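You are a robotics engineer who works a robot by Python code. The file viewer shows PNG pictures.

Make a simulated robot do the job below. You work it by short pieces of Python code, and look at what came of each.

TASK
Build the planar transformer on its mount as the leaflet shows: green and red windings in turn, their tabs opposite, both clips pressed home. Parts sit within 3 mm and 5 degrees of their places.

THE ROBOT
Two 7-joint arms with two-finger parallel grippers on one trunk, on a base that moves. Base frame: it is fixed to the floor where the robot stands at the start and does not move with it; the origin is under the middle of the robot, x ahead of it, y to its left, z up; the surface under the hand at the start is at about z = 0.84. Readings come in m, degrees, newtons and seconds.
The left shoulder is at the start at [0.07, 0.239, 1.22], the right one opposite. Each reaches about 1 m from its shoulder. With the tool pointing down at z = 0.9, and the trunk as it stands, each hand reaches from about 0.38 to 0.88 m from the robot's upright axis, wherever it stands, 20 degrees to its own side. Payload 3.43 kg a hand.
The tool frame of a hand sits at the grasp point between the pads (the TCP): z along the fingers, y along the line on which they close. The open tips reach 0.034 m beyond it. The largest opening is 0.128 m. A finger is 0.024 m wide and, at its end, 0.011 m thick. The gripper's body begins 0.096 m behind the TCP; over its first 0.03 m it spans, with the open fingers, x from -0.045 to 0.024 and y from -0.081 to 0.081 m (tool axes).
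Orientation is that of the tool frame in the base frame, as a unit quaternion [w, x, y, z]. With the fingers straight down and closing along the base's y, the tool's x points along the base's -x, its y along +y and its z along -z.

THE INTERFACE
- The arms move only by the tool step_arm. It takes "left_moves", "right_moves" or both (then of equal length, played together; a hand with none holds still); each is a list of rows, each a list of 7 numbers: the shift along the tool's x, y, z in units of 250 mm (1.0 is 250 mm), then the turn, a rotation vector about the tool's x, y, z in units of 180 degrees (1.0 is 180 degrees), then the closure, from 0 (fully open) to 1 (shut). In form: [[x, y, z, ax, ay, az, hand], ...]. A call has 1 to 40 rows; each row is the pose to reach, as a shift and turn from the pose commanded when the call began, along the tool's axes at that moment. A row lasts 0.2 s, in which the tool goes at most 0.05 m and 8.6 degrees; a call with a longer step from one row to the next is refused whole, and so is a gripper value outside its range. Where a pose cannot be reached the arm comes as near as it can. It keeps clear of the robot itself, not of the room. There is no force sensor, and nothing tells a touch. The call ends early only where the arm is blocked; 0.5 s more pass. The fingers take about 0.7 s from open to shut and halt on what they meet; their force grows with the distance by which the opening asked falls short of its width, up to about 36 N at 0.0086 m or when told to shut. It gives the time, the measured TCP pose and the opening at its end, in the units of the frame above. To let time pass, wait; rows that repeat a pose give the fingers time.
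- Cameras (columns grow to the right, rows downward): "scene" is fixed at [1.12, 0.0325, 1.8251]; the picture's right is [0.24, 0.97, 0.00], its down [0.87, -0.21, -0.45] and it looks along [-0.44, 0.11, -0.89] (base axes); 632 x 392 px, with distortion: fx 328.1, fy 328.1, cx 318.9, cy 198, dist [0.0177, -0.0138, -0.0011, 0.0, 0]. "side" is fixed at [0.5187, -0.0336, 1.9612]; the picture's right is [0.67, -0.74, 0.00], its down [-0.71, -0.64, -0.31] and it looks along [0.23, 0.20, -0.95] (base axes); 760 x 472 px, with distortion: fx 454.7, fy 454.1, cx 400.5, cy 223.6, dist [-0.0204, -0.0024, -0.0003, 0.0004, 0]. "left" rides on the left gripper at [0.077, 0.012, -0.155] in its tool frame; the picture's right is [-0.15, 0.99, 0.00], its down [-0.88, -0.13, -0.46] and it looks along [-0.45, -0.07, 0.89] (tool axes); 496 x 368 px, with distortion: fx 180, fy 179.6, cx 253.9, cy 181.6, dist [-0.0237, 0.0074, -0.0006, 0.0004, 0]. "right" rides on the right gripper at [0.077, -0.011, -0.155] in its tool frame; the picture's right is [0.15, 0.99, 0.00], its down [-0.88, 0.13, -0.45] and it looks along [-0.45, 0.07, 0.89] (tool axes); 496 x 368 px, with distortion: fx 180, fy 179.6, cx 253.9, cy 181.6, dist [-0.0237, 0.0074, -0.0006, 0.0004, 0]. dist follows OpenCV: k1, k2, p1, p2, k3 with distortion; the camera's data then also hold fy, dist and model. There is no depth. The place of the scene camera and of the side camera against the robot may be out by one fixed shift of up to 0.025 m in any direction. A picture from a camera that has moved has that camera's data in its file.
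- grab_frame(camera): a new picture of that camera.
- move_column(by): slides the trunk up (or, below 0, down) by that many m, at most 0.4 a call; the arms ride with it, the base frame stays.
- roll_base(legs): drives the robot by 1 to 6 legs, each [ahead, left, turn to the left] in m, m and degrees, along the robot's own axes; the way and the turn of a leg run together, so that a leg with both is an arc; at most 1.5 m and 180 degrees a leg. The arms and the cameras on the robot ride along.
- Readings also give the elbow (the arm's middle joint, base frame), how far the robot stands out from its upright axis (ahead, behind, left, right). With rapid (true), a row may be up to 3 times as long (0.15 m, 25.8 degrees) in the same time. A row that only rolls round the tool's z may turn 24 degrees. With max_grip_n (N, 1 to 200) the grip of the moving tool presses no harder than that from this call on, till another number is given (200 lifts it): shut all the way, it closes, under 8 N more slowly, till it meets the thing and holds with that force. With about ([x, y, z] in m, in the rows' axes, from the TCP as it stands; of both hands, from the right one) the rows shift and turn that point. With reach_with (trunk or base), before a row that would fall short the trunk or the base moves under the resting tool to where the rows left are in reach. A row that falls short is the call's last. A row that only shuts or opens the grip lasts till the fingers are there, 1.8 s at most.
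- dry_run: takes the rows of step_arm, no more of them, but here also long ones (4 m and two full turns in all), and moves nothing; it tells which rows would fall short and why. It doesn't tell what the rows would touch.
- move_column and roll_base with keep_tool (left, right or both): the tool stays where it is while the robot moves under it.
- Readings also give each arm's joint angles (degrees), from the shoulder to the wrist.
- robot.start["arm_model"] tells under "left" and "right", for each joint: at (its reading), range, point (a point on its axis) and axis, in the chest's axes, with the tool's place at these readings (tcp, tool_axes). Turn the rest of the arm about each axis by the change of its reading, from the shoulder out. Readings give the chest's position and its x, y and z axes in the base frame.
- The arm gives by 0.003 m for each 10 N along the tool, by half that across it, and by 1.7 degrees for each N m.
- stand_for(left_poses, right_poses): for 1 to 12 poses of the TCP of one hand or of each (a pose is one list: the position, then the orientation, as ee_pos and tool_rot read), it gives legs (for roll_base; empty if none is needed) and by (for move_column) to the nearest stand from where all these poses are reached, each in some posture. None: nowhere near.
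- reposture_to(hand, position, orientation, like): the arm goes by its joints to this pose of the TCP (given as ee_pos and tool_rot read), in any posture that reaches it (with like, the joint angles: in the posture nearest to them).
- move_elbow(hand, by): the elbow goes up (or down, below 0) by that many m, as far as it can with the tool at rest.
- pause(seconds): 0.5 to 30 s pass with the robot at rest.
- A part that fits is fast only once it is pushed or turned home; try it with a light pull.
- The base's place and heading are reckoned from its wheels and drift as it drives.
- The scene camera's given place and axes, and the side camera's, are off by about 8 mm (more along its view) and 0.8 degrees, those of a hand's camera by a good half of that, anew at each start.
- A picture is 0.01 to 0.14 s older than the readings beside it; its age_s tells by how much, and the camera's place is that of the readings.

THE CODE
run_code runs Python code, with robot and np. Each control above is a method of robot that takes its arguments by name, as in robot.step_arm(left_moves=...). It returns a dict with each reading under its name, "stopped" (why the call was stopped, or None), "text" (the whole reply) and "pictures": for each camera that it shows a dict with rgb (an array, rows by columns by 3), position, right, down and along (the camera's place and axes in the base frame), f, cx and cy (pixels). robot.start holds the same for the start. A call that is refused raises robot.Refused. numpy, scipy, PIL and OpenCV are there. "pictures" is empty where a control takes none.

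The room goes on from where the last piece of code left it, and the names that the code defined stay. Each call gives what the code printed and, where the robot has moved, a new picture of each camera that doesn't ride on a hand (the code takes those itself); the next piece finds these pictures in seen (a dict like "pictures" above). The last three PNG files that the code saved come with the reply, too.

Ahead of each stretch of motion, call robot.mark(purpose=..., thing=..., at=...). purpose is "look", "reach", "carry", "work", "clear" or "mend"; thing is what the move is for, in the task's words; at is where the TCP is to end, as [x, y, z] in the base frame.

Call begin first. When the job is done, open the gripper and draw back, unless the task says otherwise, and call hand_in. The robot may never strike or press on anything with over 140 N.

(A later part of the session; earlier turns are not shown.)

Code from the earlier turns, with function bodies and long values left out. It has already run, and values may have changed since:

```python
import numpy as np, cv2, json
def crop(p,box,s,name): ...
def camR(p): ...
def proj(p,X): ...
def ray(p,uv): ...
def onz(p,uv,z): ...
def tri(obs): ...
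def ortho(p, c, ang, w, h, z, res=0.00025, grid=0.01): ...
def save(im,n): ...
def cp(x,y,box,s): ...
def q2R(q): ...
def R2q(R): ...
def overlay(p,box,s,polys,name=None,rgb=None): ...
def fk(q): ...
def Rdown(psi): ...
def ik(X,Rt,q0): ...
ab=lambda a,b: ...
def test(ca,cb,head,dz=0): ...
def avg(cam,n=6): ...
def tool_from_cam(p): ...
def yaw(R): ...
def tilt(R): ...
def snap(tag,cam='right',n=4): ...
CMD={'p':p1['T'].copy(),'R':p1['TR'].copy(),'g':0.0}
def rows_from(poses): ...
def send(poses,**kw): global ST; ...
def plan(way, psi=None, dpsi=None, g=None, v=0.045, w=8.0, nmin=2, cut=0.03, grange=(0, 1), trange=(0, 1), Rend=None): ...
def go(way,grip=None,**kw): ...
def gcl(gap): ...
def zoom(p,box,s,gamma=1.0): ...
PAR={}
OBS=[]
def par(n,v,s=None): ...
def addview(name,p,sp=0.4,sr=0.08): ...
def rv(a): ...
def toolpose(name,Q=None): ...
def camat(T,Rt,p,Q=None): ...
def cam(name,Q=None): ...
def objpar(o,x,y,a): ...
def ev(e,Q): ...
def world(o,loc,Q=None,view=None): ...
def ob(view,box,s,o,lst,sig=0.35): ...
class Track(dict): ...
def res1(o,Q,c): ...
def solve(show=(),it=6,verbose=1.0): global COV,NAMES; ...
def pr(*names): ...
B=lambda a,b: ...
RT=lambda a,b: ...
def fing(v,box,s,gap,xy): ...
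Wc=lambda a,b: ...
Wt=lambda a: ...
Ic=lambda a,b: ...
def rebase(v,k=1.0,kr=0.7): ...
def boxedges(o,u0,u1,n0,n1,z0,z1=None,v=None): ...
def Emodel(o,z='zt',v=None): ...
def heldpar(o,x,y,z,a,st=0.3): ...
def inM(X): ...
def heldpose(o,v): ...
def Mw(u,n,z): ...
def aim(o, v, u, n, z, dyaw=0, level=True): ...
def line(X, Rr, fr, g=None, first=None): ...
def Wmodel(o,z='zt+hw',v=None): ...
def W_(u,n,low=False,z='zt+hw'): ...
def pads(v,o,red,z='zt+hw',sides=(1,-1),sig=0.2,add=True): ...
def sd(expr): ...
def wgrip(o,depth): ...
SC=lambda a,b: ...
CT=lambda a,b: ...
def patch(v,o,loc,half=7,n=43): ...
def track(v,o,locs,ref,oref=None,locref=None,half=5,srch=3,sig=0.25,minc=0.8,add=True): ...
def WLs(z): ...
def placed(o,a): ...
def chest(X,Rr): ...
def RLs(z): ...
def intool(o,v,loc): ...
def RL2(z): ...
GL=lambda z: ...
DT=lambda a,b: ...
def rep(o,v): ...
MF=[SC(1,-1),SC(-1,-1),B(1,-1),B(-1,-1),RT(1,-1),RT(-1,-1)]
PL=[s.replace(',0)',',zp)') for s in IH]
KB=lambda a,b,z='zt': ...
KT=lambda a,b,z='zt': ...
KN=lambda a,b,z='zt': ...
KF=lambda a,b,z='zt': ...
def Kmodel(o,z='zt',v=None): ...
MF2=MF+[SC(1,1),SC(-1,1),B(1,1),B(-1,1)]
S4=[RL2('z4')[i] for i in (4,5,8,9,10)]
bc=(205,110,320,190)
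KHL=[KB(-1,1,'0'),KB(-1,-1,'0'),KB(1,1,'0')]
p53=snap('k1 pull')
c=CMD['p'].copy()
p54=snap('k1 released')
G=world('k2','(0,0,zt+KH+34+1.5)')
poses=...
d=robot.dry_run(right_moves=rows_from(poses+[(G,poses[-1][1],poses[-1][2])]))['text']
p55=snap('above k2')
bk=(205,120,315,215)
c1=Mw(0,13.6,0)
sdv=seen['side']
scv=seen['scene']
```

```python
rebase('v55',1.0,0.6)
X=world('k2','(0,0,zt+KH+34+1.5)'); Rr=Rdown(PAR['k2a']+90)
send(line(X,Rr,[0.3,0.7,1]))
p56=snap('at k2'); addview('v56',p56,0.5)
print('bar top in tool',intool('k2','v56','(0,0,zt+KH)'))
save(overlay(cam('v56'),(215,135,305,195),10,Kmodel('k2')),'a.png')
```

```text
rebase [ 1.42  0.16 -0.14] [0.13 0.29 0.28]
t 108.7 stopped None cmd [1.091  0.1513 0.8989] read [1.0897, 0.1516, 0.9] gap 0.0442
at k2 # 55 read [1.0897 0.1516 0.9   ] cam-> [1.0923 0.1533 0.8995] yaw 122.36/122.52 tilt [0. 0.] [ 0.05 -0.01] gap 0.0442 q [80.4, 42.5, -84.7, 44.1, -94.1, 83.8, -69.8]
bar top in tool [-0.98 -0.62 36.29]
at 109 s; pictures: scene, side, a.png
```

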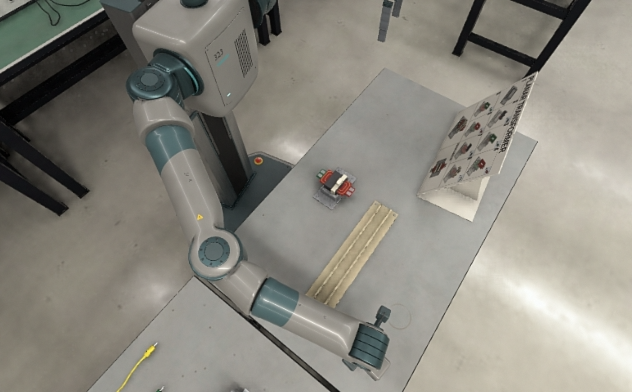

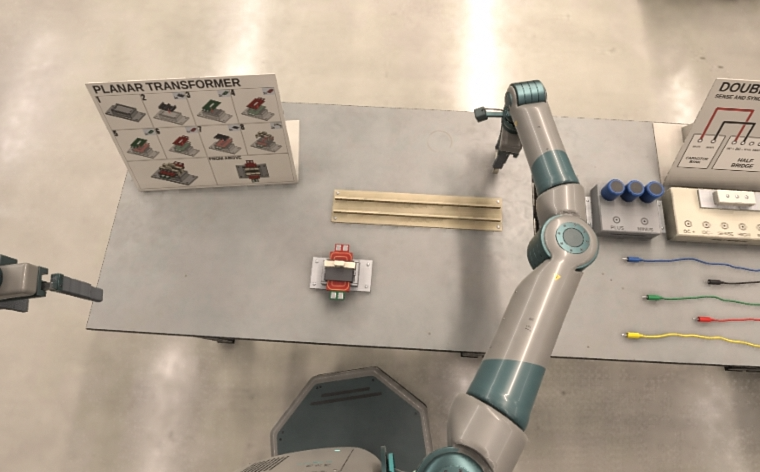

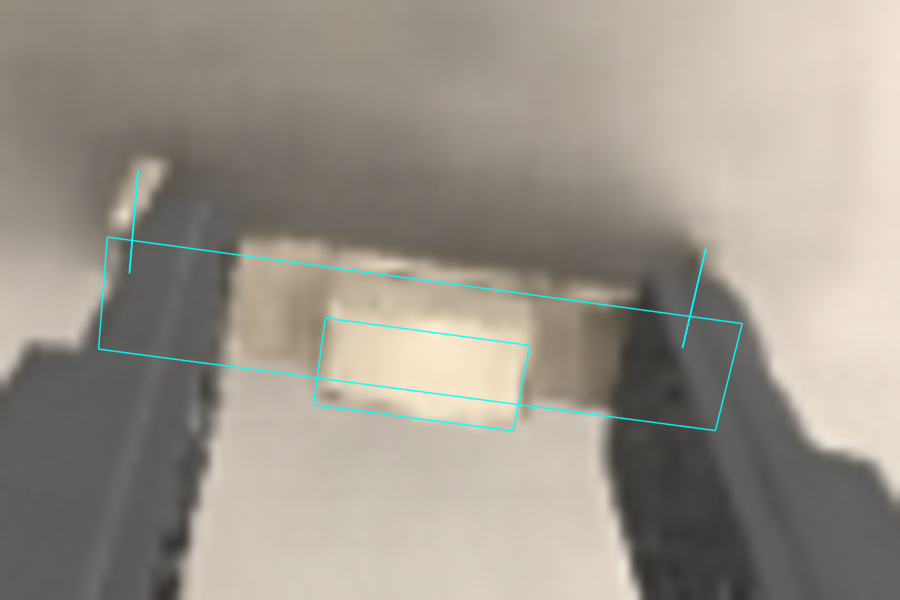

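```python
X=CMD['p']+[0,0,-0.0004]
send([(X,CMD['R'],gcl(0.034)),(X,CMD['R'],1.0)],max_grip_n=25)
p57=snap('k2 gripped'); addview('v57',p57,0.5)
assert 0.021<p57['gap']<0.025
zk=PAR['zt']-toolpose('v57')[0][2]*1000
heldpar('hk2',-0.2,0,zk,-90,0.4); par('hk2z',zk,0.7)
save(zoom(p57,(215,135,305,195),12),'b.png')
T=Mw(-0.5,-14-0.2,885.5+5.5-zk)
robot.mark(purpose='carry',thing='second clip',at=[T[0],T[1],0.9255])
c=CMD['p'].copy(); Tm=Mw(90,-14,978)
go([[c[0],c[1],0.965],Tm,[T[0],T[1],0.975],T],psi=PAR['Ma']-90,v=0.044,cut=0.025,trange=(0.05,0.85))
p58=snap('k2 above'); addview('v58',p58,0.5)
track('v58','M',MF,'v48'); track('v58','s4',S4,'v48',sig=0.25); track('v58','P',PL[:2],'v48',add=False)
solve(['v58_t*'],verbose=2.5,it=3); rep('hk2','v58')
bd=(195,115,325,215)
save(zoom(p58,bd,12,0.8),'a.png')
```

```text
t 109.8 stopped None cmd [1.091  0.1513 0.8985] read [1.0893, 0.1521, 0.9] gap 0.0233
k2 gripped # 56 read [1.0893 0.1521 0.9   ] cam-> [1.0897 0.1525 0.8984] yaw 122.51/122.49 tilt [0.01 0.26] [-0.06  0.19] gap 0.0233 q [80.3, 42.6, -84.7, 44.3, -94.0, 83.7, -69.8]
t 113.9 stopped None cmd [0.5759 0.2282 0.9517] read [0.5741, 0.2276, 0.9522] gap 0.0233
k2 above # 57 read [0.5741 0.2276 0.9522] cam-> [0.5732 0.2289 0.9495] yaw -140.38/-140.27 tilt [0.22 0.08] [0.29 0.01] gap 0.0233 q [83.4, 28.6, -88.5, 122.0, -96.2, 91.8, -75.3]
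track v58 M [(0.02, 0.19, 0.91), ('x', 0.78), (0.22, 0.7, 0.95), (0.05, 0.14, 0.91), (0.24, 0.32, 0.84), (-1.06, 0.51, 0.86)]
track v58 s4 [(-0.21, -0.53, 0.98), (-0.04, -0.55, 0.97), (0.06, -0.32, 0.96), (-0.03, -0.47, 0.98), ('x', 0.43)]
track v58 P [(0.44, -1.76, 0.86), ('x', 0.76)]
rms 0.228 1128
v58_tx=-0.22±0.19  v58_ty=-0.18±0.20  v58_tz=-0.36±0.39
held in mount frame [ -1.89 -15.73 889.78] yaw -0.12 tilt [-0.25 -0.04] | core [-0.25  0.41] -0.14 top 879.09
at 114 s; pictures: scene, side, b.png, a.png
```

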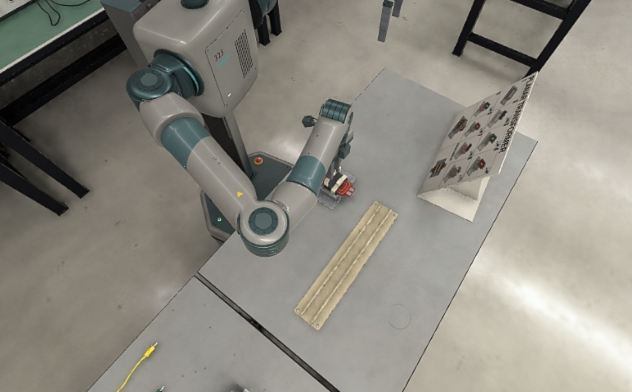

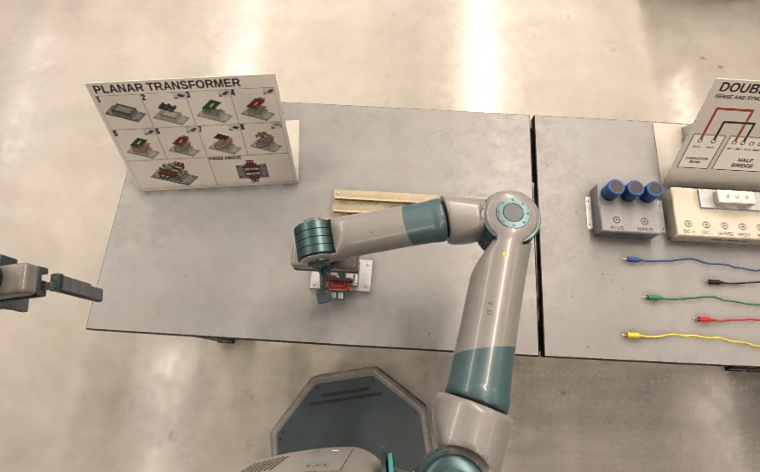

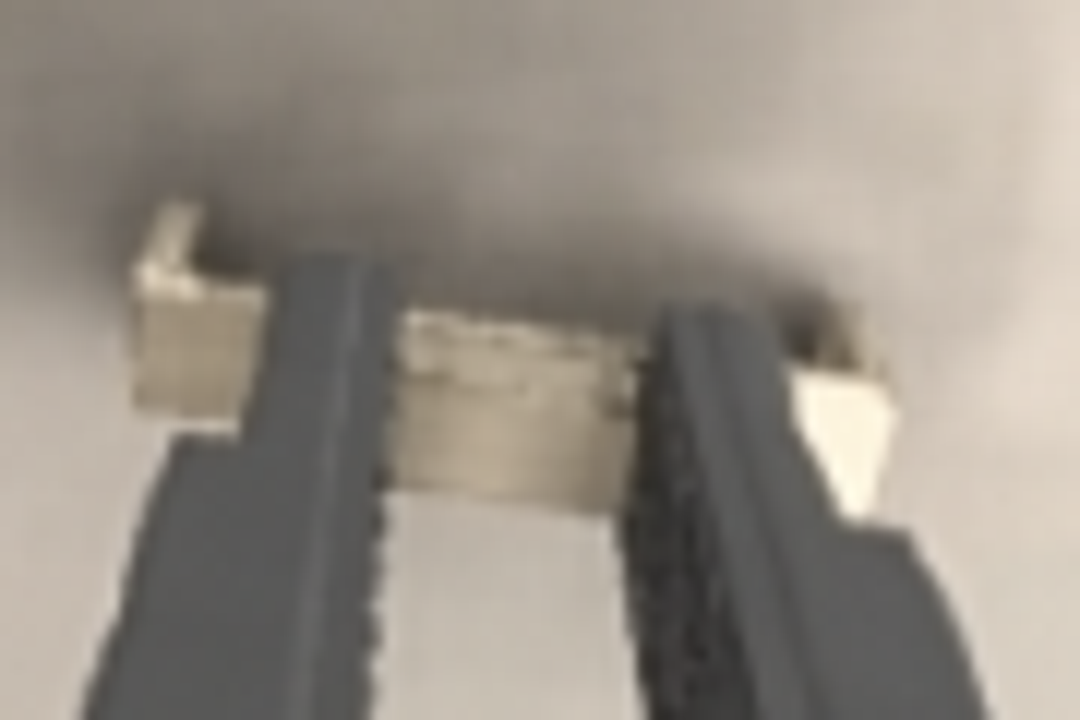

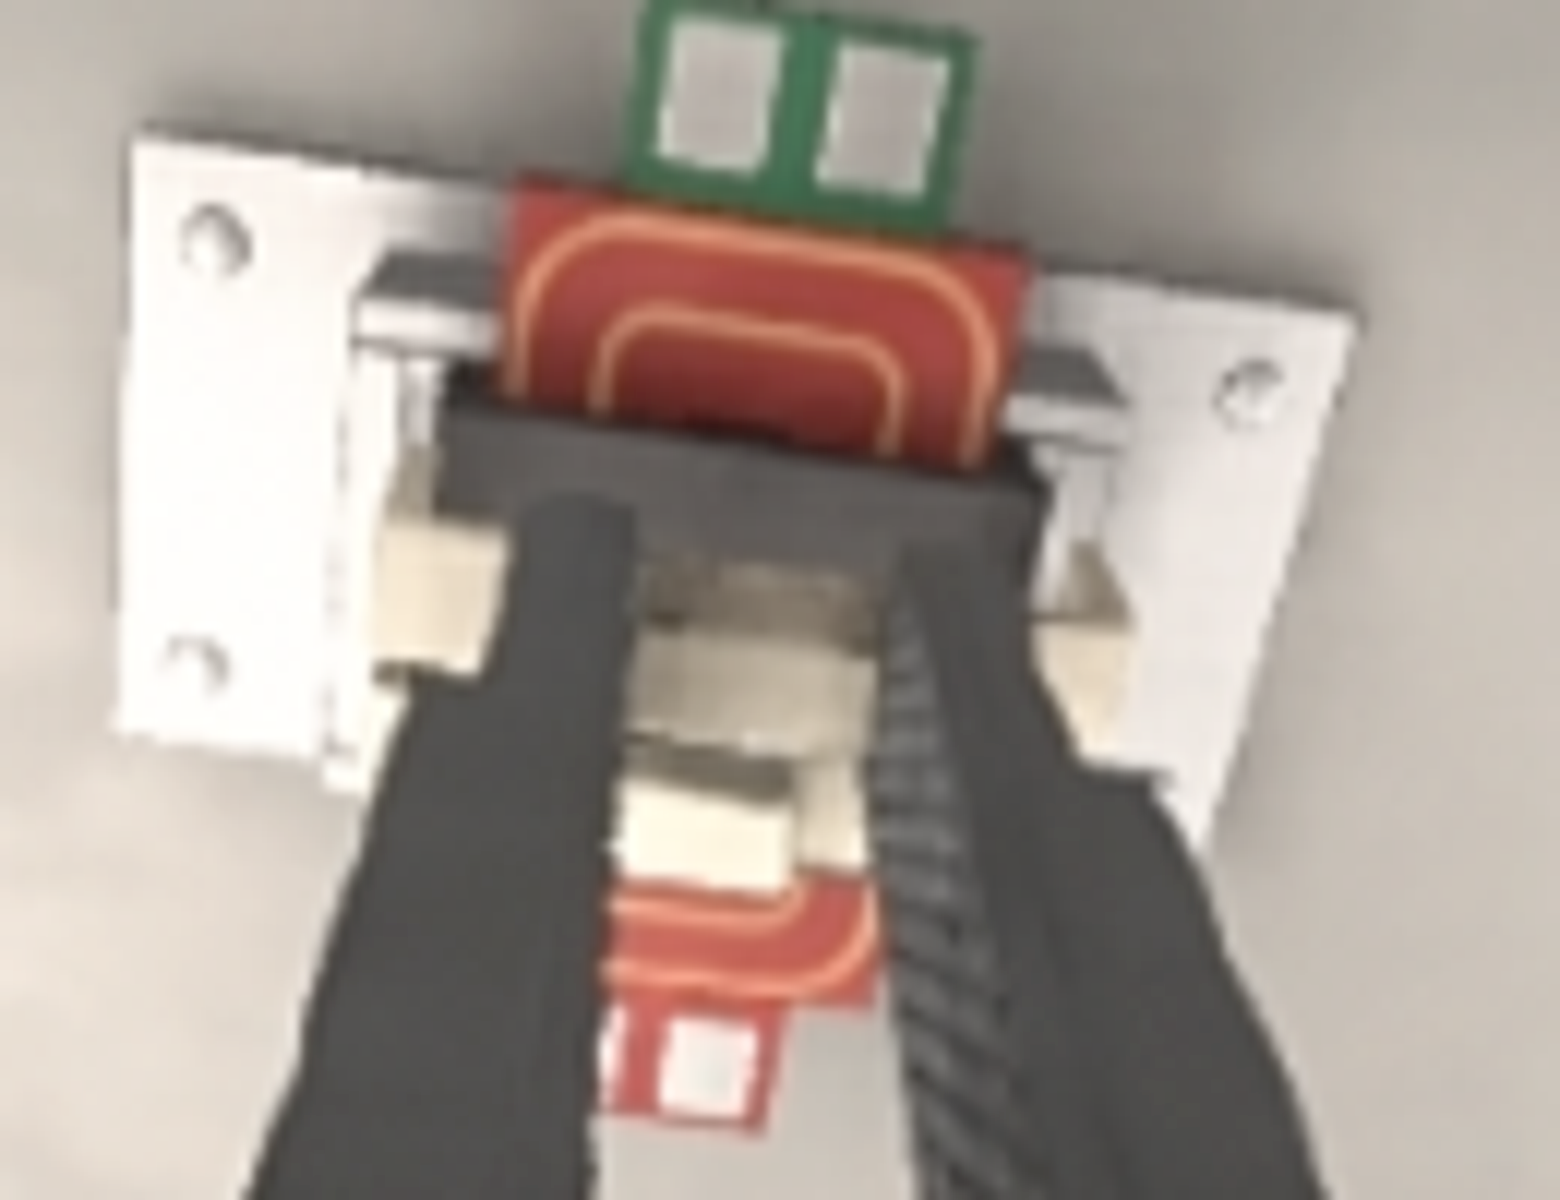

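```python
ob('v57',(215,135),12,'hk2',[(KB(-1,1,'0'),(136,278)),(KB(-1,-1,'0'),(127,411)),(KB(1,1,'0'),(897,392)),(KB(1,-1,'0'),(868,520)),(KF(-1,1,'0'),(170,203)),('(-FI,KW,0)',(201,208))],0.4)
ob('v58',(195,115),12,'hk2',[(KB(-1,1,'0'),(380,520)),(KB(1,1,'0'),(1137,630)),(KF(-1,1,'0'),(408,442)),('(-FI,KW,0)',(436,446)),('(FI,KW,0)',(1072,540)),(KF(1,1,'0'),(1096,541))],0.35)
ob('v58',(195,115),12,'P',[(PL[0],(438,408)),(PL[1],(1053,501))],0.35)
ob('v58',(195,115),12,'M',[(SC(1,1),(196,667)),(B(1,1),(114,735))],0.4)
solve(['hk2*','zp','zc'],verbose=2.5,it=3); rep('hk2','v58'); print('plate',inM(world('P',(0,0,0))).round(2))
X,Rr=aim('hk2','v58',-0.85,-13.9,887.2,dyaw=180,level=False)
send(line(X,Rr,[0.4,1]))
p59=snap('k2 at top'); addview('v59',p59,0.5)
MF3=MF+[SC(1,1),B(1,1)]
track('v59','M',MF3,'v58'); track('v59','s4',S4,'v58',sig=0.25); track('v59','P',PL[:2],'v58',half=4)
solve(['v59_t*'],verbose=2.5,it=3); rep('hk2','v59')
be=(205,125,320,200)
save(zoom(p59,be,12,0.7),'a.png')
```

```text
rms 0.228 1144
zc=879.10±0.45  zp=885.81±0.68  hk2x=-0.81±0.28  hk2y=-0.14±0.16  hk2z=-60.85±0.56  hk2a=-90.28±0.26  hk2tx=0.01±0.34  hk2ty=0.18±0.35
held in mount frame [ -2.03 -15.14 889.47] yaw -0.39 tilt [-0.39 -0.15] | core [-0.25  0.41] -0.14 top 879.1
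plate [-0.59 -0.61  0.  ]
t 114.7 stopped None cmd [0.5776 0.228  0.9494] read [0.5756, 0.2285, 0.9491] gap 0.0233
k2 at top # 58 read [0.5756 0.2285 0.9491] cam-> [0.5759 0.229  0.9475] yaw -139.87/-139.87 tilt [0.36 0.01] [ 0.42 -0.15] gap 0.0233 q [83.2, 28.7, -88.6, 121.7, -96.4, 91.7, -76.2]
track v59 M [(0.35, 0.39, 0.9), ('x', 0.78), (-0.1, 0.56, 0.94), (-0.05, 0.71, 0.95), (-0.02, 0.31, 0.95), (0.54, 0.31, 0.92), (0.52, 0.61, 0.97), (0.02, 0.43, 0.84)]
track v59 s4 [(-0.24, -0.47, 0.98), (-0.06, -0.54, 0.98), (-0.25, -0.5, 0.98), (-0.36, -0.36, 0.97), (-0.67, -0.6, 0.86)]
track v59 P [(0.25, 0.24, 0.92), (-0.03, 0.55, 0.93)]
rms 0.227 1158
v59_tx=-0.45±0.17  v59_ty=-0.08±0.18  v59_tz=-0.05±0.35
held in mount frame [ -1.06 -13.3  887.42] yaw 0.08 tilt [-0.53 -0.01] | core [-0.24  0.41] -0.14 top 879.11
at 115 s; pictures: scene, side, a.png
```

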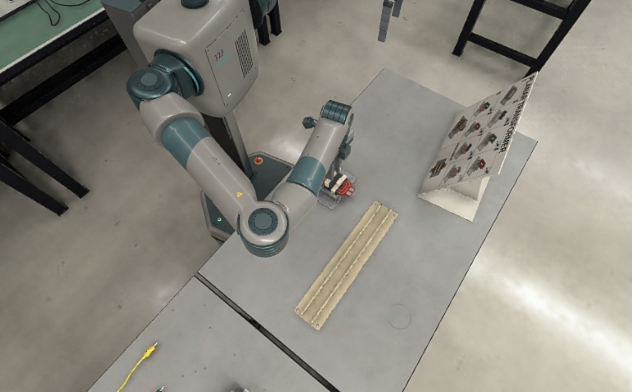

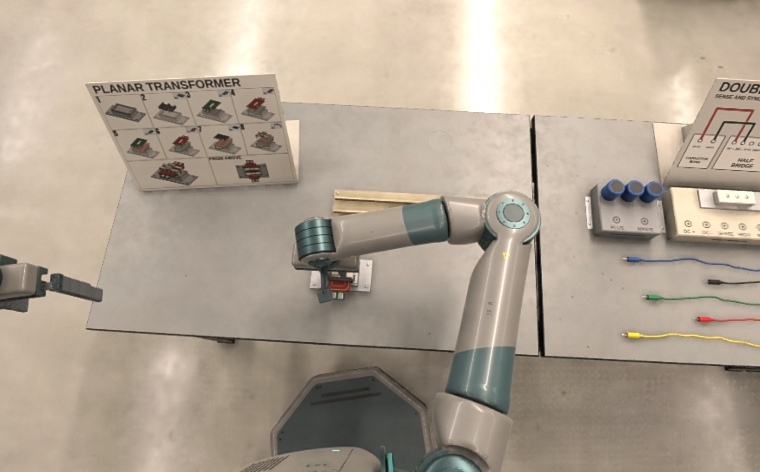

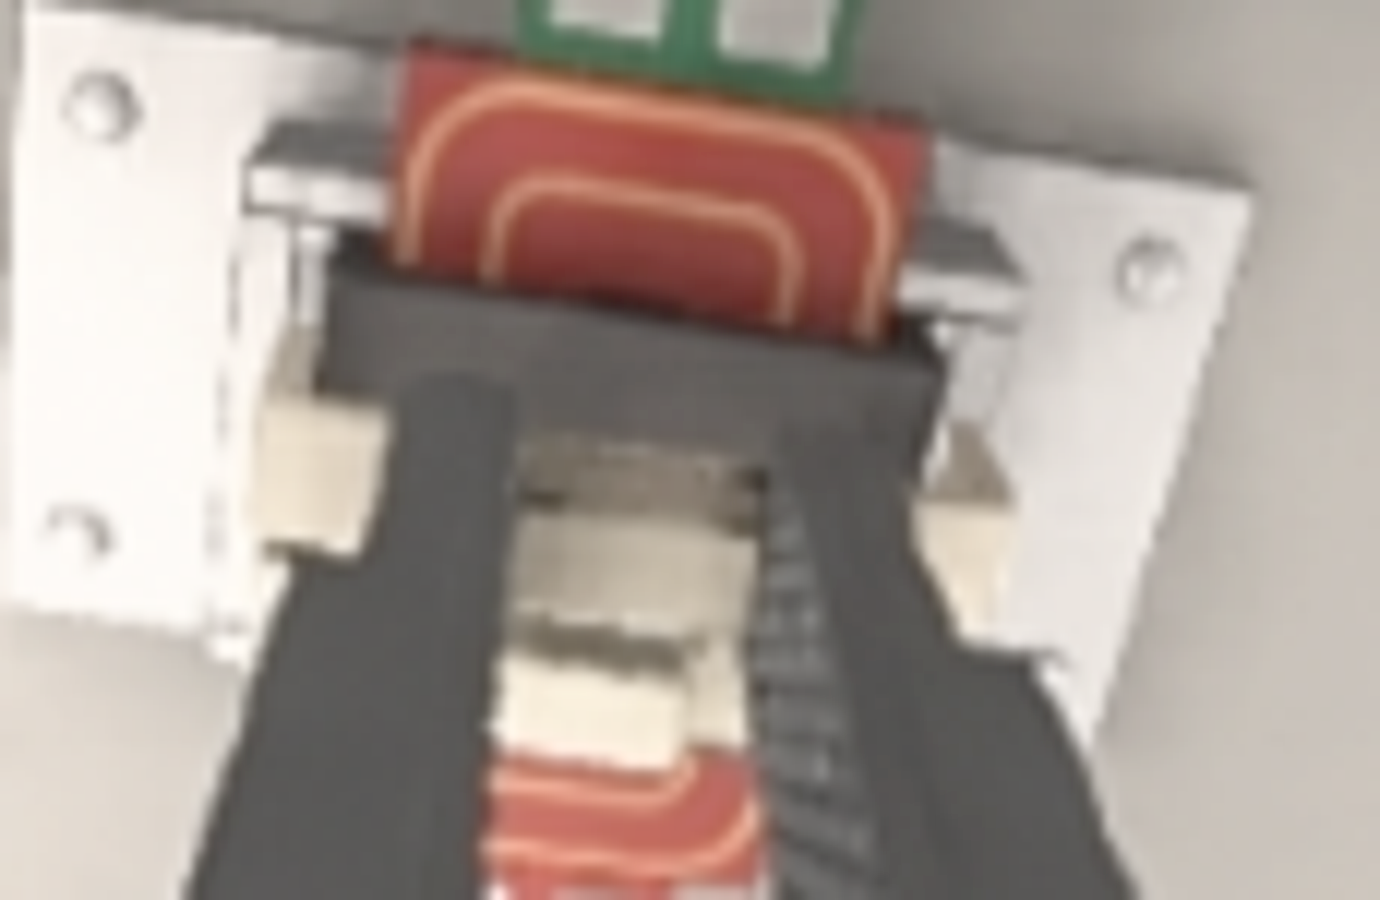

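```python
X,Rr=aim('hk2','v59',-0.35,-13.9,870.0,dyaw=180,level=False)
send(line(X,Rr,[0.02,0.15,0.45,0.8,1]))
p60=snap('k2 at rim'); addview('v60',p60,0.5)
track('v60','M',MF3,'v59'); track('v60','s4',S4,'v59',sig=0.25)
solve(['v60_t*'],verbose=2.5,it=3); rep('hk2','v60')
save(zoom(p60,be,12,0.7),'a.png')
```

```text
t 116.0 stopped None cmd [0.5776 0.2271 0.932 ] read [0.5766, 0.2281, 0.9305] gap 0.0233
k2 at rim # 59 read [0.5766 0.2281 0.9305] cam-> [0.5767 0.2283 0.9298] yaw -139.87/-139.79 tilt [ 0.4 -0.1] [ 0.29 -0.13] gap 0.0233 q [81.6, 28.8, -89.7, 121.3, -98.6, 90.9, -76.7]
track v60 M [(0.53, 0.02, 0.94), (0.72, -0.16, 0.91), (0.76, 0.03, 0.92), (0.54, -0.18, 0.96), (0.77, -0.09, 0.93), (0.75, -0.21, 0.94), (0.31, -0.03, 0.87), (1.0, -0.09, 0.82)]
track v60 s4 [(-0.59, 0.11, 0.96), (-0.58, 0.18, 0.98), (-0.53, 0.07, 0.96), (-0.45, 0.08, 0.95), (0.24, 0.46, 0.89)]
rms 0.227 1171
v60_tx=-0.20±0.16  v60_ty=0.44±0.17  v60_tz=0.01±0.32
held in mount frame [-4.2000e-01 -1.2490e+01  8.6933e+02] yaw 0.11 tilt [-0.45 -0.02] | core [-0.25  0.4 ] -0.14 top 879.1
at 116 s; pictures: scene, side, a.png
```

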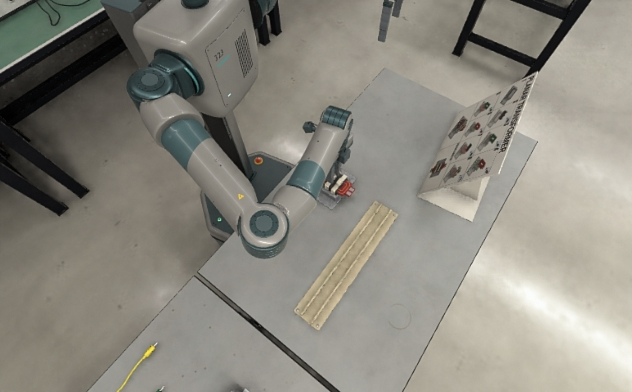

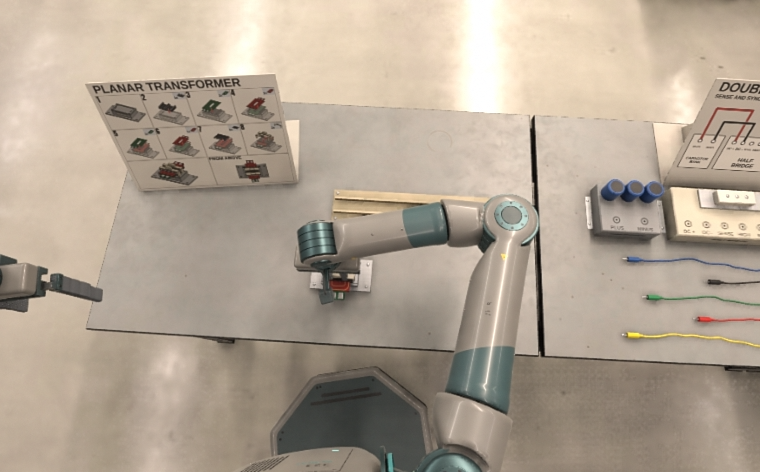

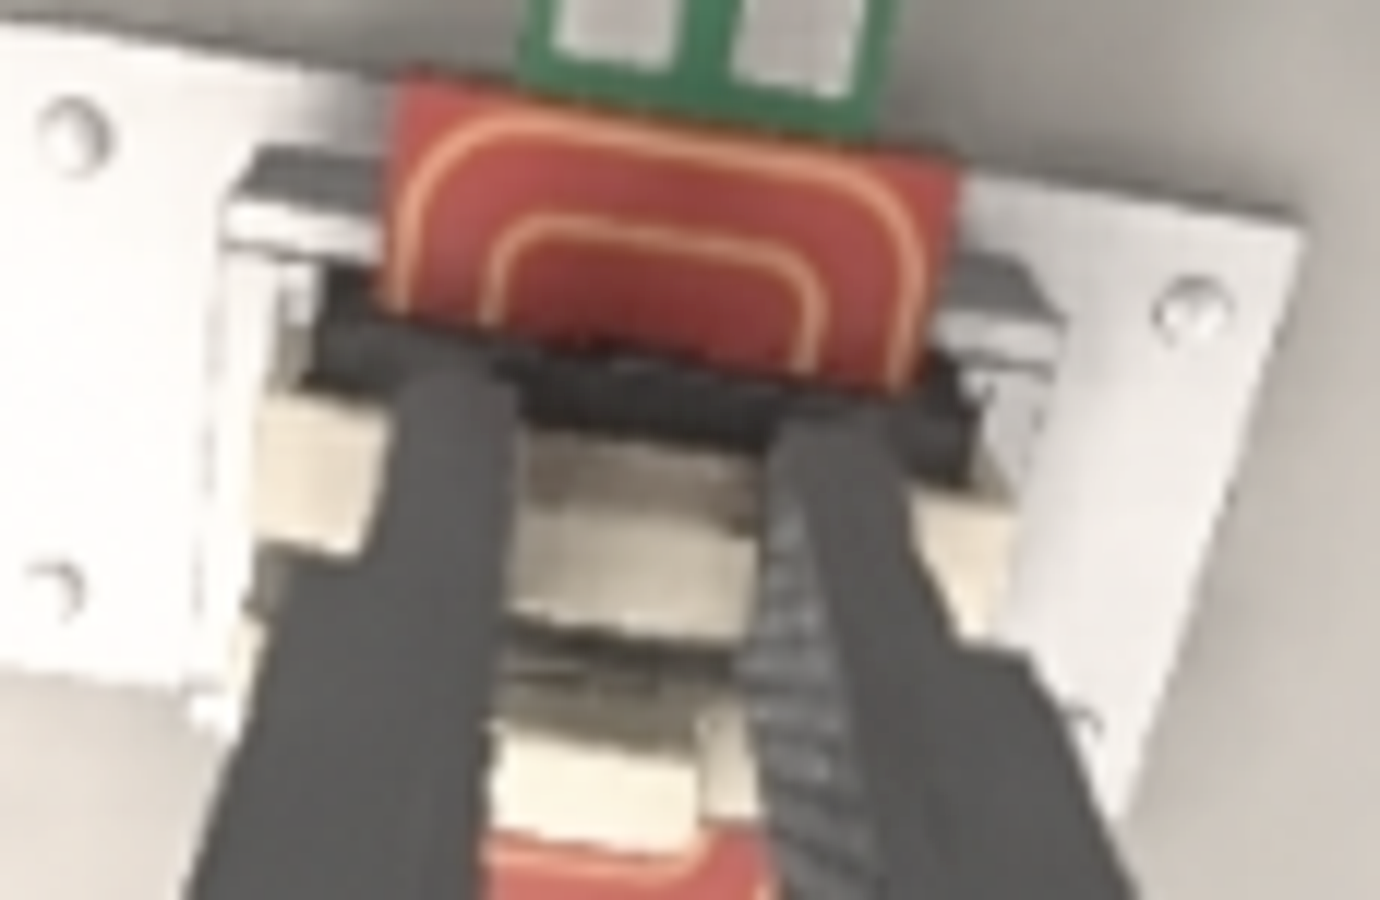

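```python
X,Rr=aim('hk2','v60',-0.3,-14.0,862.0,dyaw=180,level=False)
send(line(X,Rr,[0.0,0.1,0.4,0.75,1]))
p61=snap('k2 in'); addview('v61',p61,0.5,0.1)
track('v61','M',MF3,'v60'); track('v61','s4',S4,'v60',sig=0.25)
track('v61','hk2',KHL,'v60',half=4,minc=0.5,add=False)
solve(['v61_t*'],verbose=2.5,it=3); rep('hk2','v61'); rep('hk1','v52')
save(zoom(p61,be,12,0.7),'a.png')
```

```text
t 117.3 stopped None cmd [0.5765 0.2261 0.9247] read [0.5752, 0.2275, 0.9251] gap 0.0233
k2 in # 60 read [0.5752 0.2275 0.9251] cam-> [0.5752 0.2275 0.9244] yaw -140.38/-140.31 tilt [ 0.29 -0.14] [ 0.13 -0.1 ] gap 0.0233 q [81.1, 28.8, -89.9, 121.2, -99.1, 90.6, -76.2]
track v61 M [(-0.45, -0.49, 0.94), (-0.24, -0.45, 0.88), (-0.31, -0.58, 0.94), (0.17, -0.18, 0.96), (-0.19, -0.23, 0.95), (-0.42, -0.02, 0.94), ('x', 0.73), ('x', 0.71)]
track v61 s4 [(0.2, 0.32, 0.98), (-0.07, 0.38, 0.97), (0.3, 0.41, 0.98), (0.25, 0.29, 0.98), (-0.2, 0.48, 0.87)]
track v61 hk2 [(0.03, -0.27, 0.95), ('x', 0.84), (-0.33, 0.0, 0.88)]
rms 0.226 1182
v61_tx=0.28±0.17  v61_ty=0.08±0.17  v61_tz=0.15±0.34
held in mount frame [-2.2000e-01 -1.3990e+01  8.6406e+02] yaw -0.37 tilt [-0.38  0.03] | core [-0.25  0.41] -0.14 top 879.09
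held in mount frame [-5.0000e-02  1.3670e+01  8.6507e+02] yaw 0.08 tilt [-0.29  0.38] | core [-0.25  0.41] -0.14 top 879.09
at 117 s; pictures: scene, side, a.png
```

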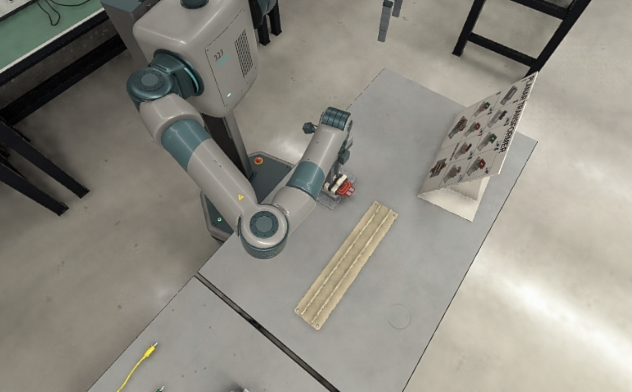

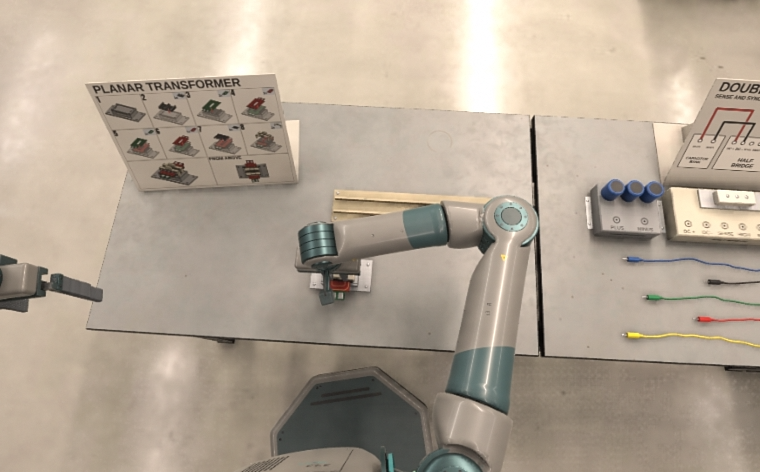

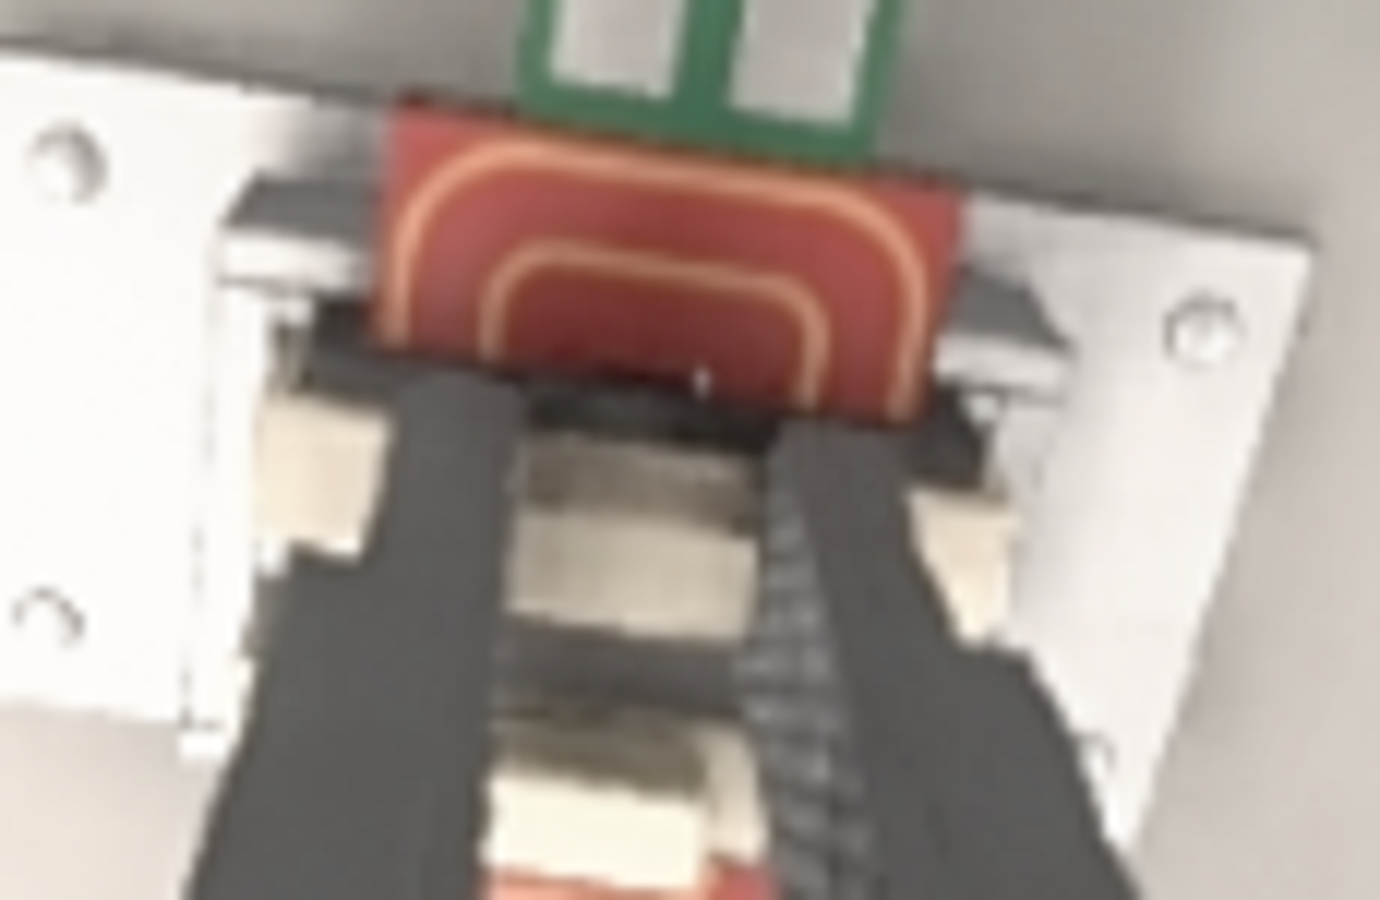

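```python
robot.mark(purpose='work',thing='second clip (press home)',at=[CMD['p'][0],CMD['p'][1],0.9245])
c=CMD['p'].copy()
send([(c-[0,0,dz],CMD['R'],1.0) for dz in (0.0025,0.005,0.007)])
p62=snap('k2 press'); addview('v62',p62,0.5,0.1)
track('v62','M',MF3,'v61'); track('v62','s4',S4,'v61',sig=0.25)
track('v62','hk2',KHL,'v60',half=4,minc=0.5,add=False)
solve(['v62_t*'],verbose=2.5,it=3); rep('hk2','v62')
robot.mark(purpose='work',thing='second clip (light pull test)',at=[c[0],c[1],0.925])
send([(np.r_[c[:2],z],CMD['R'],1.0) for z in (0.923,0.9275,0.9305)])
p63=snap('k2 pull'); addview('v63',p63,0.5,0.1)
track('v63','M',MF3,'v61'); track('v63','s4',S4,'v61',sig=0.25)
track('v63','hk2',KHL,'v60',half=4,minc=0.5,add=False)
solve(['v63_t*'],verbose=2.5,it=3); rep('hk2','v63')
save(np.vstack([zoom(p62,be,9,0.7),zoom(p63,be,9,0.7)]),'a.png')
```

```text
t 118.2 stopped None cmd [0.5765 0.2261 0.9177] read [0.5752, 0.2275, 0.9251] gap 0.0233
k2 press # 61 read [0.5752 0.2275 0.9251] cam-> [0.5752 0.2275 0.9244] yaw -140.38/-140.33 tilt [0.36 0.01] [ 0.19 -0.1 ] gap 0.0233 q [81.0, 28.8, -89.9, 121.0, -99.2, 90.6, -76.4]
track v62 M [(-0.28, -0.28, 0.97), (-0.18, -0.21, 0.93), (-0.26, -0.32, 0.99), (-0.23, -0.21, 0.98), (-0.2, -0.31, 0.99), (-0.38, -0.25, 0.98), (-0.18, -0.26, 0.98), (-0.08, -0.55, 0.97)]
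track v62 s4 [(0.19, 0.31, 1.0), (0.24, 0.26, 0.99), (0.19, 0.34, 0.99), (0.21, 0.26, 0.99), (0.2, 0.32, 0.98)]
track v62 hk2 [(-0.0, -0.06, 0.96), ('x', 0.83), (-0.38, -0.04, 0.84)]
rms 0.225 1195
v62_tx=0.31±0.16  v62_ty=0.03±0.17  v62_tz=0.01±0.31
held in mount frame [-1.8000e-01 -1.3900e+01  8.6391e+02] yaw -0.38 tilt [-0.43 -0.05] | core [-0.25  0.41] -0.14 top 879.09
t 119.4 stopped None cmd [0.5765 0.2261 0.9305] read [0.5764, 0.2275, 0.9304] gap 0.0233
k2 pull # 62 read [0.5764 0.2275 0.9304] cam-> [0.5751 0.2281 0.9299] yaw -140.38/-140.24 tilt [ 0.51 -0.06] [ 0.39 -0.02] gap 0.0233 q [81.5, 28.9, -89.6, 121.4, -98.7, 91.0, -76.2]
track v63 M [(0.05, 0.09, 0.93), (0.01, 0.37, 0.82), (-0.24, -0.19, 0.9), (-0.53, 0.2, 0.96), (-0.15, -0.22, 0.96), (-0.16, -0.19, 0.94), (-0.07, 0.4, 0.81), ('x', 0.75)]
track v63 s4 [(0.05, -0.03, 0.98), (0.27, 0.0, 0.99), (0.06, -0.02, 0.98), (0.14, -0.01, 0.98), (0.0, 0.13, 0.93)]
track v63 hk2 [(0.11, -0.1, 0.93), (0.99, -0.31, 0.94), (-0.09, 0.03, 0.97)]
rms 0.224 1207
v63_tx=0.11±0.17  v63_ty=-0.02±0.17  v63_tz=-0.21±0.33
held in mount frame [-1.0000e-02 -1.3360e+01  8.6912e+02] yaw -0.33 tilt [-0.58 -0.03] | core [-0.25  0.41] -0.14 top 879.1
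at 119 s; pictures: scene, side, a.png
```

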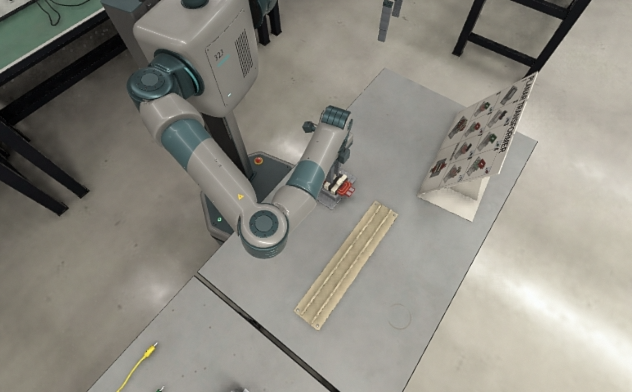

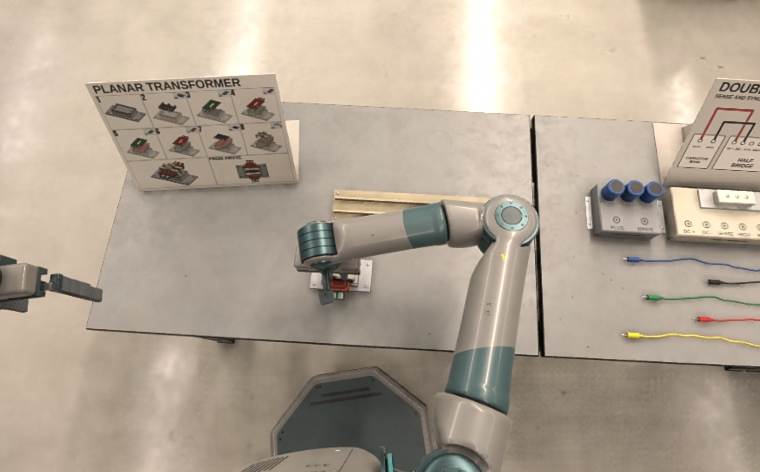

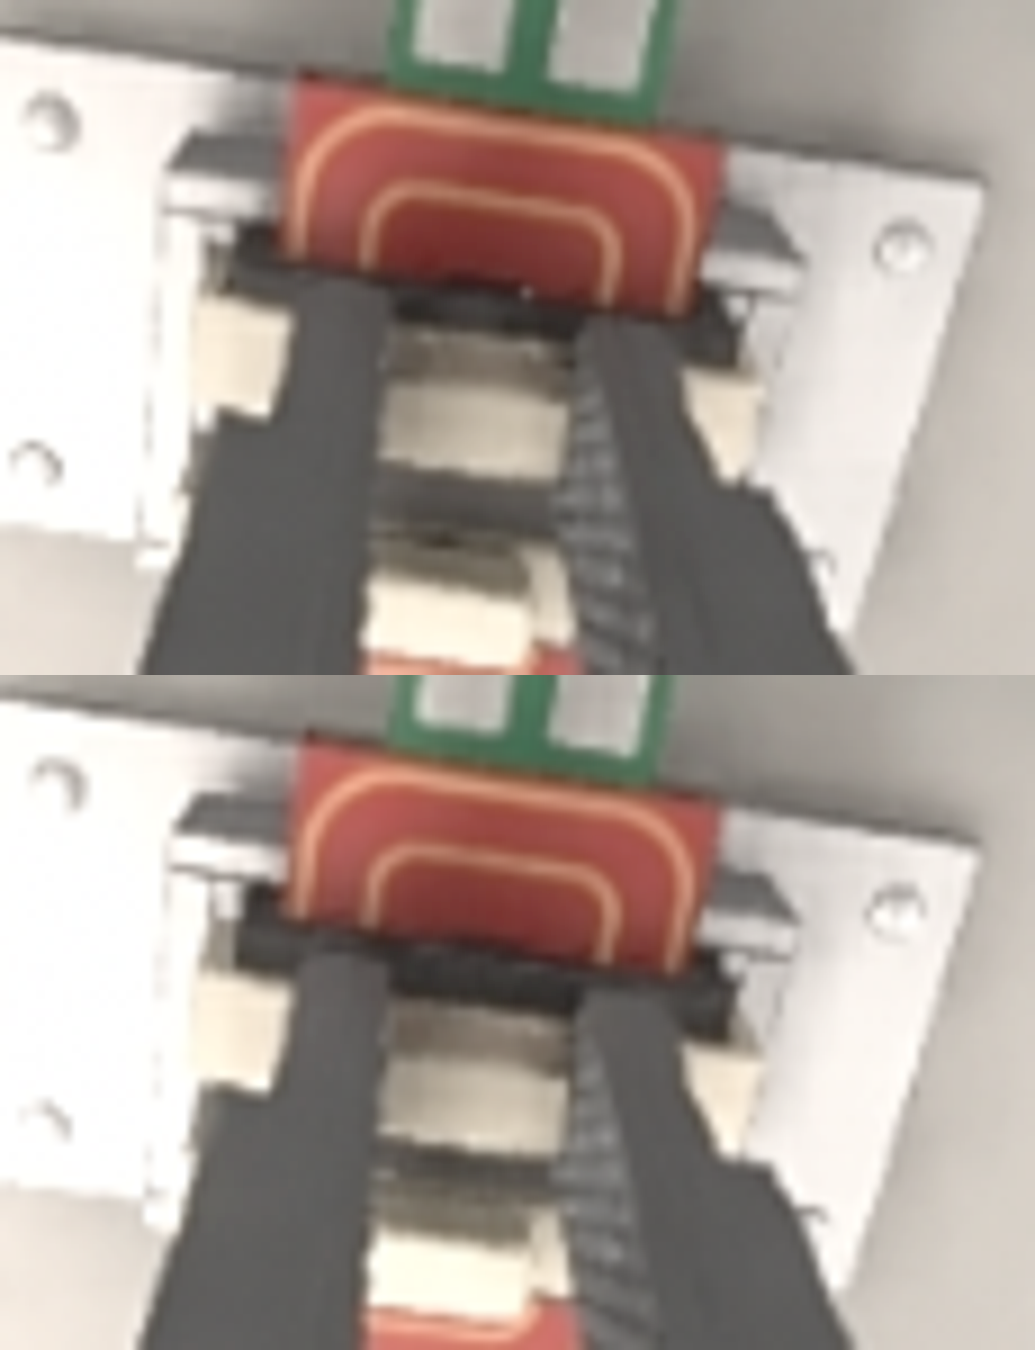

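```python
robot.mark(purpose='mend',thing='second clip (press home again)',at=[CMD['p'][0],CMD['p'][1],0.9245])
X,Rr=aim('hk2','v63',-0.2,-14.0,864.0,dyaw=180,level=True)
print(X)
z0=CMD['p'][2]
send([(np.r_[X[:2],z],Rr,1.0) for z in (z0-0.0005,0.9275,0.9245,0.9215,0.9185,0.916)])
p64=snap('k2 press 2'); addview('v64',p64,0.5,0.1)
track('v64','M',MF3,'v61'); track('v64','s4',S4,'v61',sig=0.25)
track('v64','hk2',KHL,'v62',half=4,minc=0.5,add=False)
solve(['v64_t*'],verbose=2.5,it=3); rep('hk2','v64'); print(toolpose('v64')[0],toolpose('v62')[0])
save(zoom(p64,be,11,0.7),'a.png')
```

```text
[0.57653255 0.22581764 0.92539099]
t 120.9 stopped None cmd [0.5765 0.2258 0.916 ] read [0.5742, 0.2275, 0.9254] gap 0.0233
k2 press 2 # 63 read [0.5742 0.2275 0.9254] cam-> [0.5752 0.2269 0.9245] yaw -140.01/-139.84 tilt [-0.04  0.11] [0.03 0.07] gap 0.0233 q [80.7, 29.0, -89.7, 121.1, -99.3, 90.5, -77.0]
track v64 M [(-0.08, -0.46, 0.93), (-0.41, -0.35, 0.85), (-0.47, -0.45, 0.97), (-0.58, -0.47, 0.96), (-0.04, -0.57, 0.96), (-0.25, -0.55, 0.96), (0.31, -0.31, 0.94), (0.39, -0.95, 0.94)]
track v64 s4 [(-0.02, 0.31, 0.99), (0.21, 0.43, 0.99), (0.19, 0.47, 0.98), (0.26, 0.35, 0.98), (0.23, 0.54, 0.91)]
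track v64 hk2 [(-0.05, 0.22, 0.94), (-0.79, -0.53, 0.83), (0.02, 0.12, 0.91)]
rms 0.223 1220
v64_tx=0.44±0.16  v64_ty=0.22±0.17  v64_tz=-0.26±0.31
held in mount frame [-6.2000e-01 -1.4350e+01  8.6384e+02] yaw 0.08 tilt [-0.17 -0.19] | core [-0.24  0.41] -0.13 top 879.1
[0.5751476  0.22741896 0.92468756] [0.57548379 0.22751997 0.92476239]
at 121 s; pictures: scene, side, a.png
```

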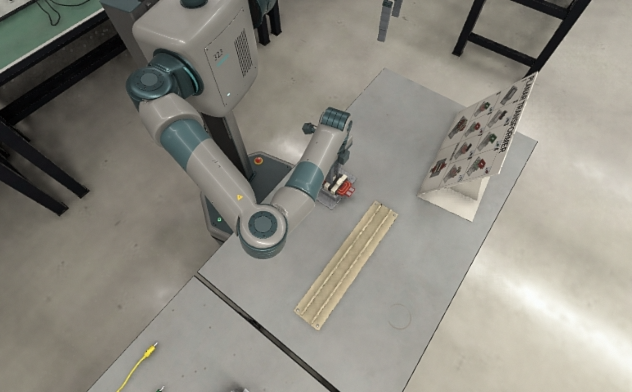

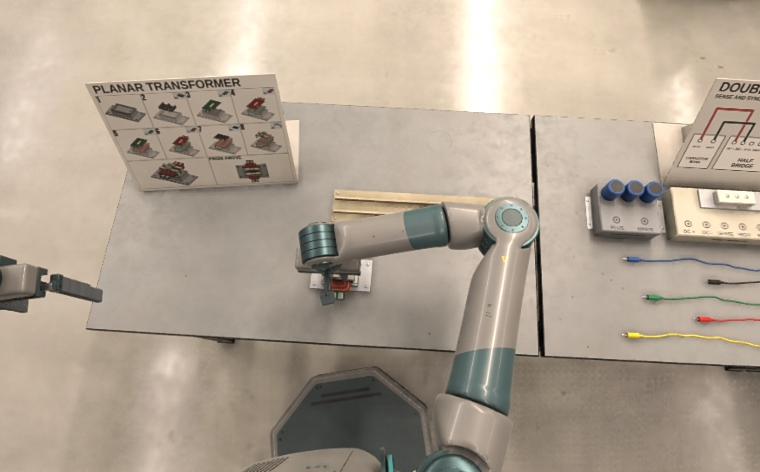

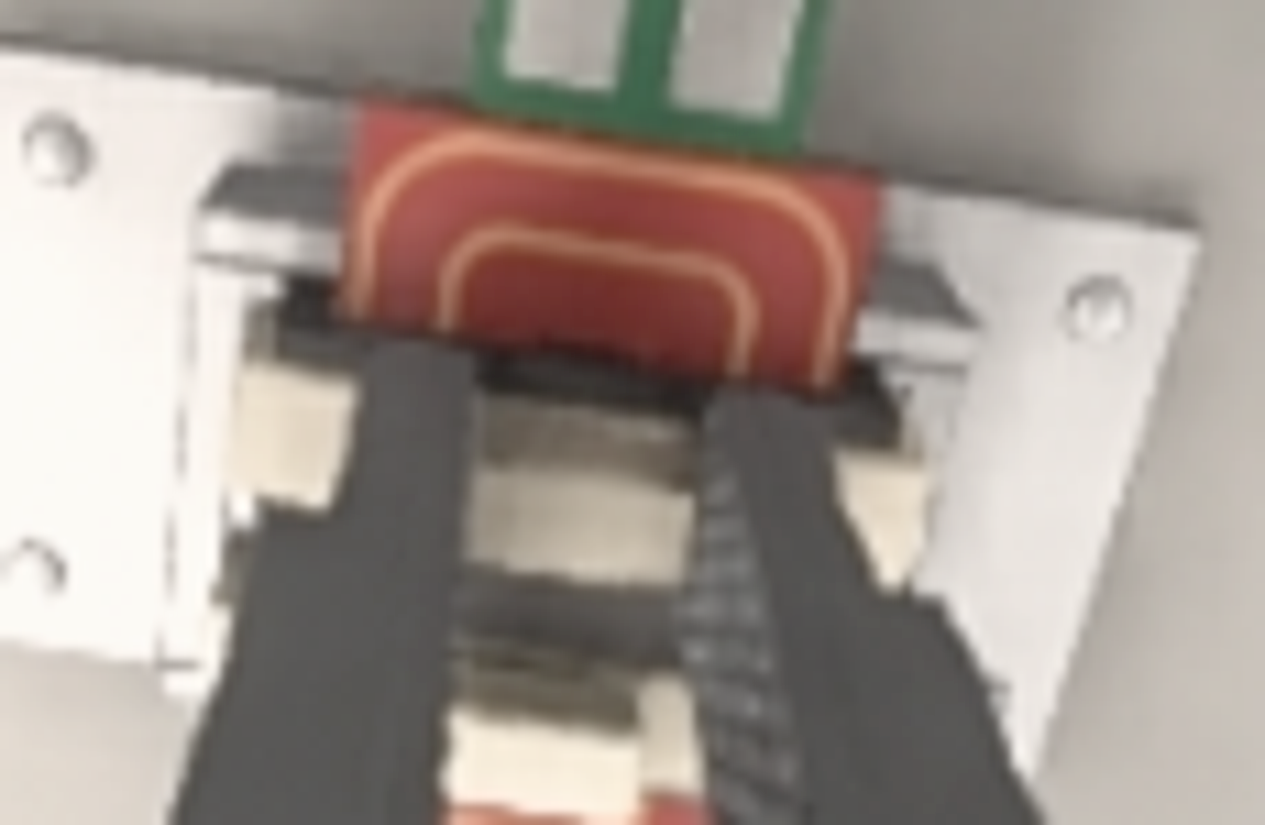

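```python
robot.mark(purpose='work',thing='second clip (light pull test)',at=[CMD['p'][0],CMD['p'][1],0.925])
c=CMD['p'].copy()
send([(np.r_[c[:2],z],CMD['R'],1.0) for z in (0.9205,0.9245,0.9265,0.9276)])
p65=snap('k2 pull 2'); addview('v65',p65,0.5,0.1)
track('v65','M',MF3,'v64'); track('v65','s4',S4,'v64',sig=0.25)
track('v65','hk2',KHL,'v64',half=4,minc=0.5,add=False)
solve(['v65_t*'],verbose=2.5,it=3); rep('hk2','v65'); print(toolpose('v65')[0],toolpose('v64')[0])
save(zoom(p65,be,11,0.7),'a.png')
```

```text
t 121.9 stopped None cmd [0.5765 0.2258 0.9276] read [0.5743, 0.2275, 0.9258] gap 0.0233
k2 pull 2 # 64 read [0.5743 0.2275 0.9258] cam-> [0.5764 0.2265 0.9261] yaw -140.01/-139.95 tilt [-0.25  0.03] [-0.23  0.05] gap 0.0233 q [80.8, 29.1, -89.6, 121.4, -99.0, 90.5, -76.7]
track v65 M [(0.43, -0.2, 0.97), (-0.14, 0.07, 0.93), (0.41, -0.22, 0.98), (-0.15, -0.01, 0.98), (0.37, -0.09, 0.98), (-0.19, 0.18, 0.98), (0.46, 0.03, 0.95), (0.58, 0.27, 0.93)]
track v65 s4 [(-0.35, 0.1, 0.99), (-0.04, -0.03, 0.99), (-0.28, 0.04, 0.99), (-0.12, -0.05, 0.99), (-0.58, -0.06, 0.93)]
track v65 hk2 [(0.09, -0.11, 0.98), (0.05, -0.25, 0.95), (-0.01, -0.03, 0.97)]
rms 0.222 1233
v65_tx=-0.05±0.16  v65_ty=0.31±0.17  v65_tz=-0.63±0.31
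held in mount frame [-5.7000e-01 -1.4560e+01  8.6444e+02] yaw 0.0 tilt [ 0.08 -0.15] | core [-0.24  0.41] -0.13 top 879.11
[0.57527839 0.22729226 0.9252921 ] [0.57515201 0.22740637 0.92470216]
at 122 s; pictures: scene, side, a.png
```

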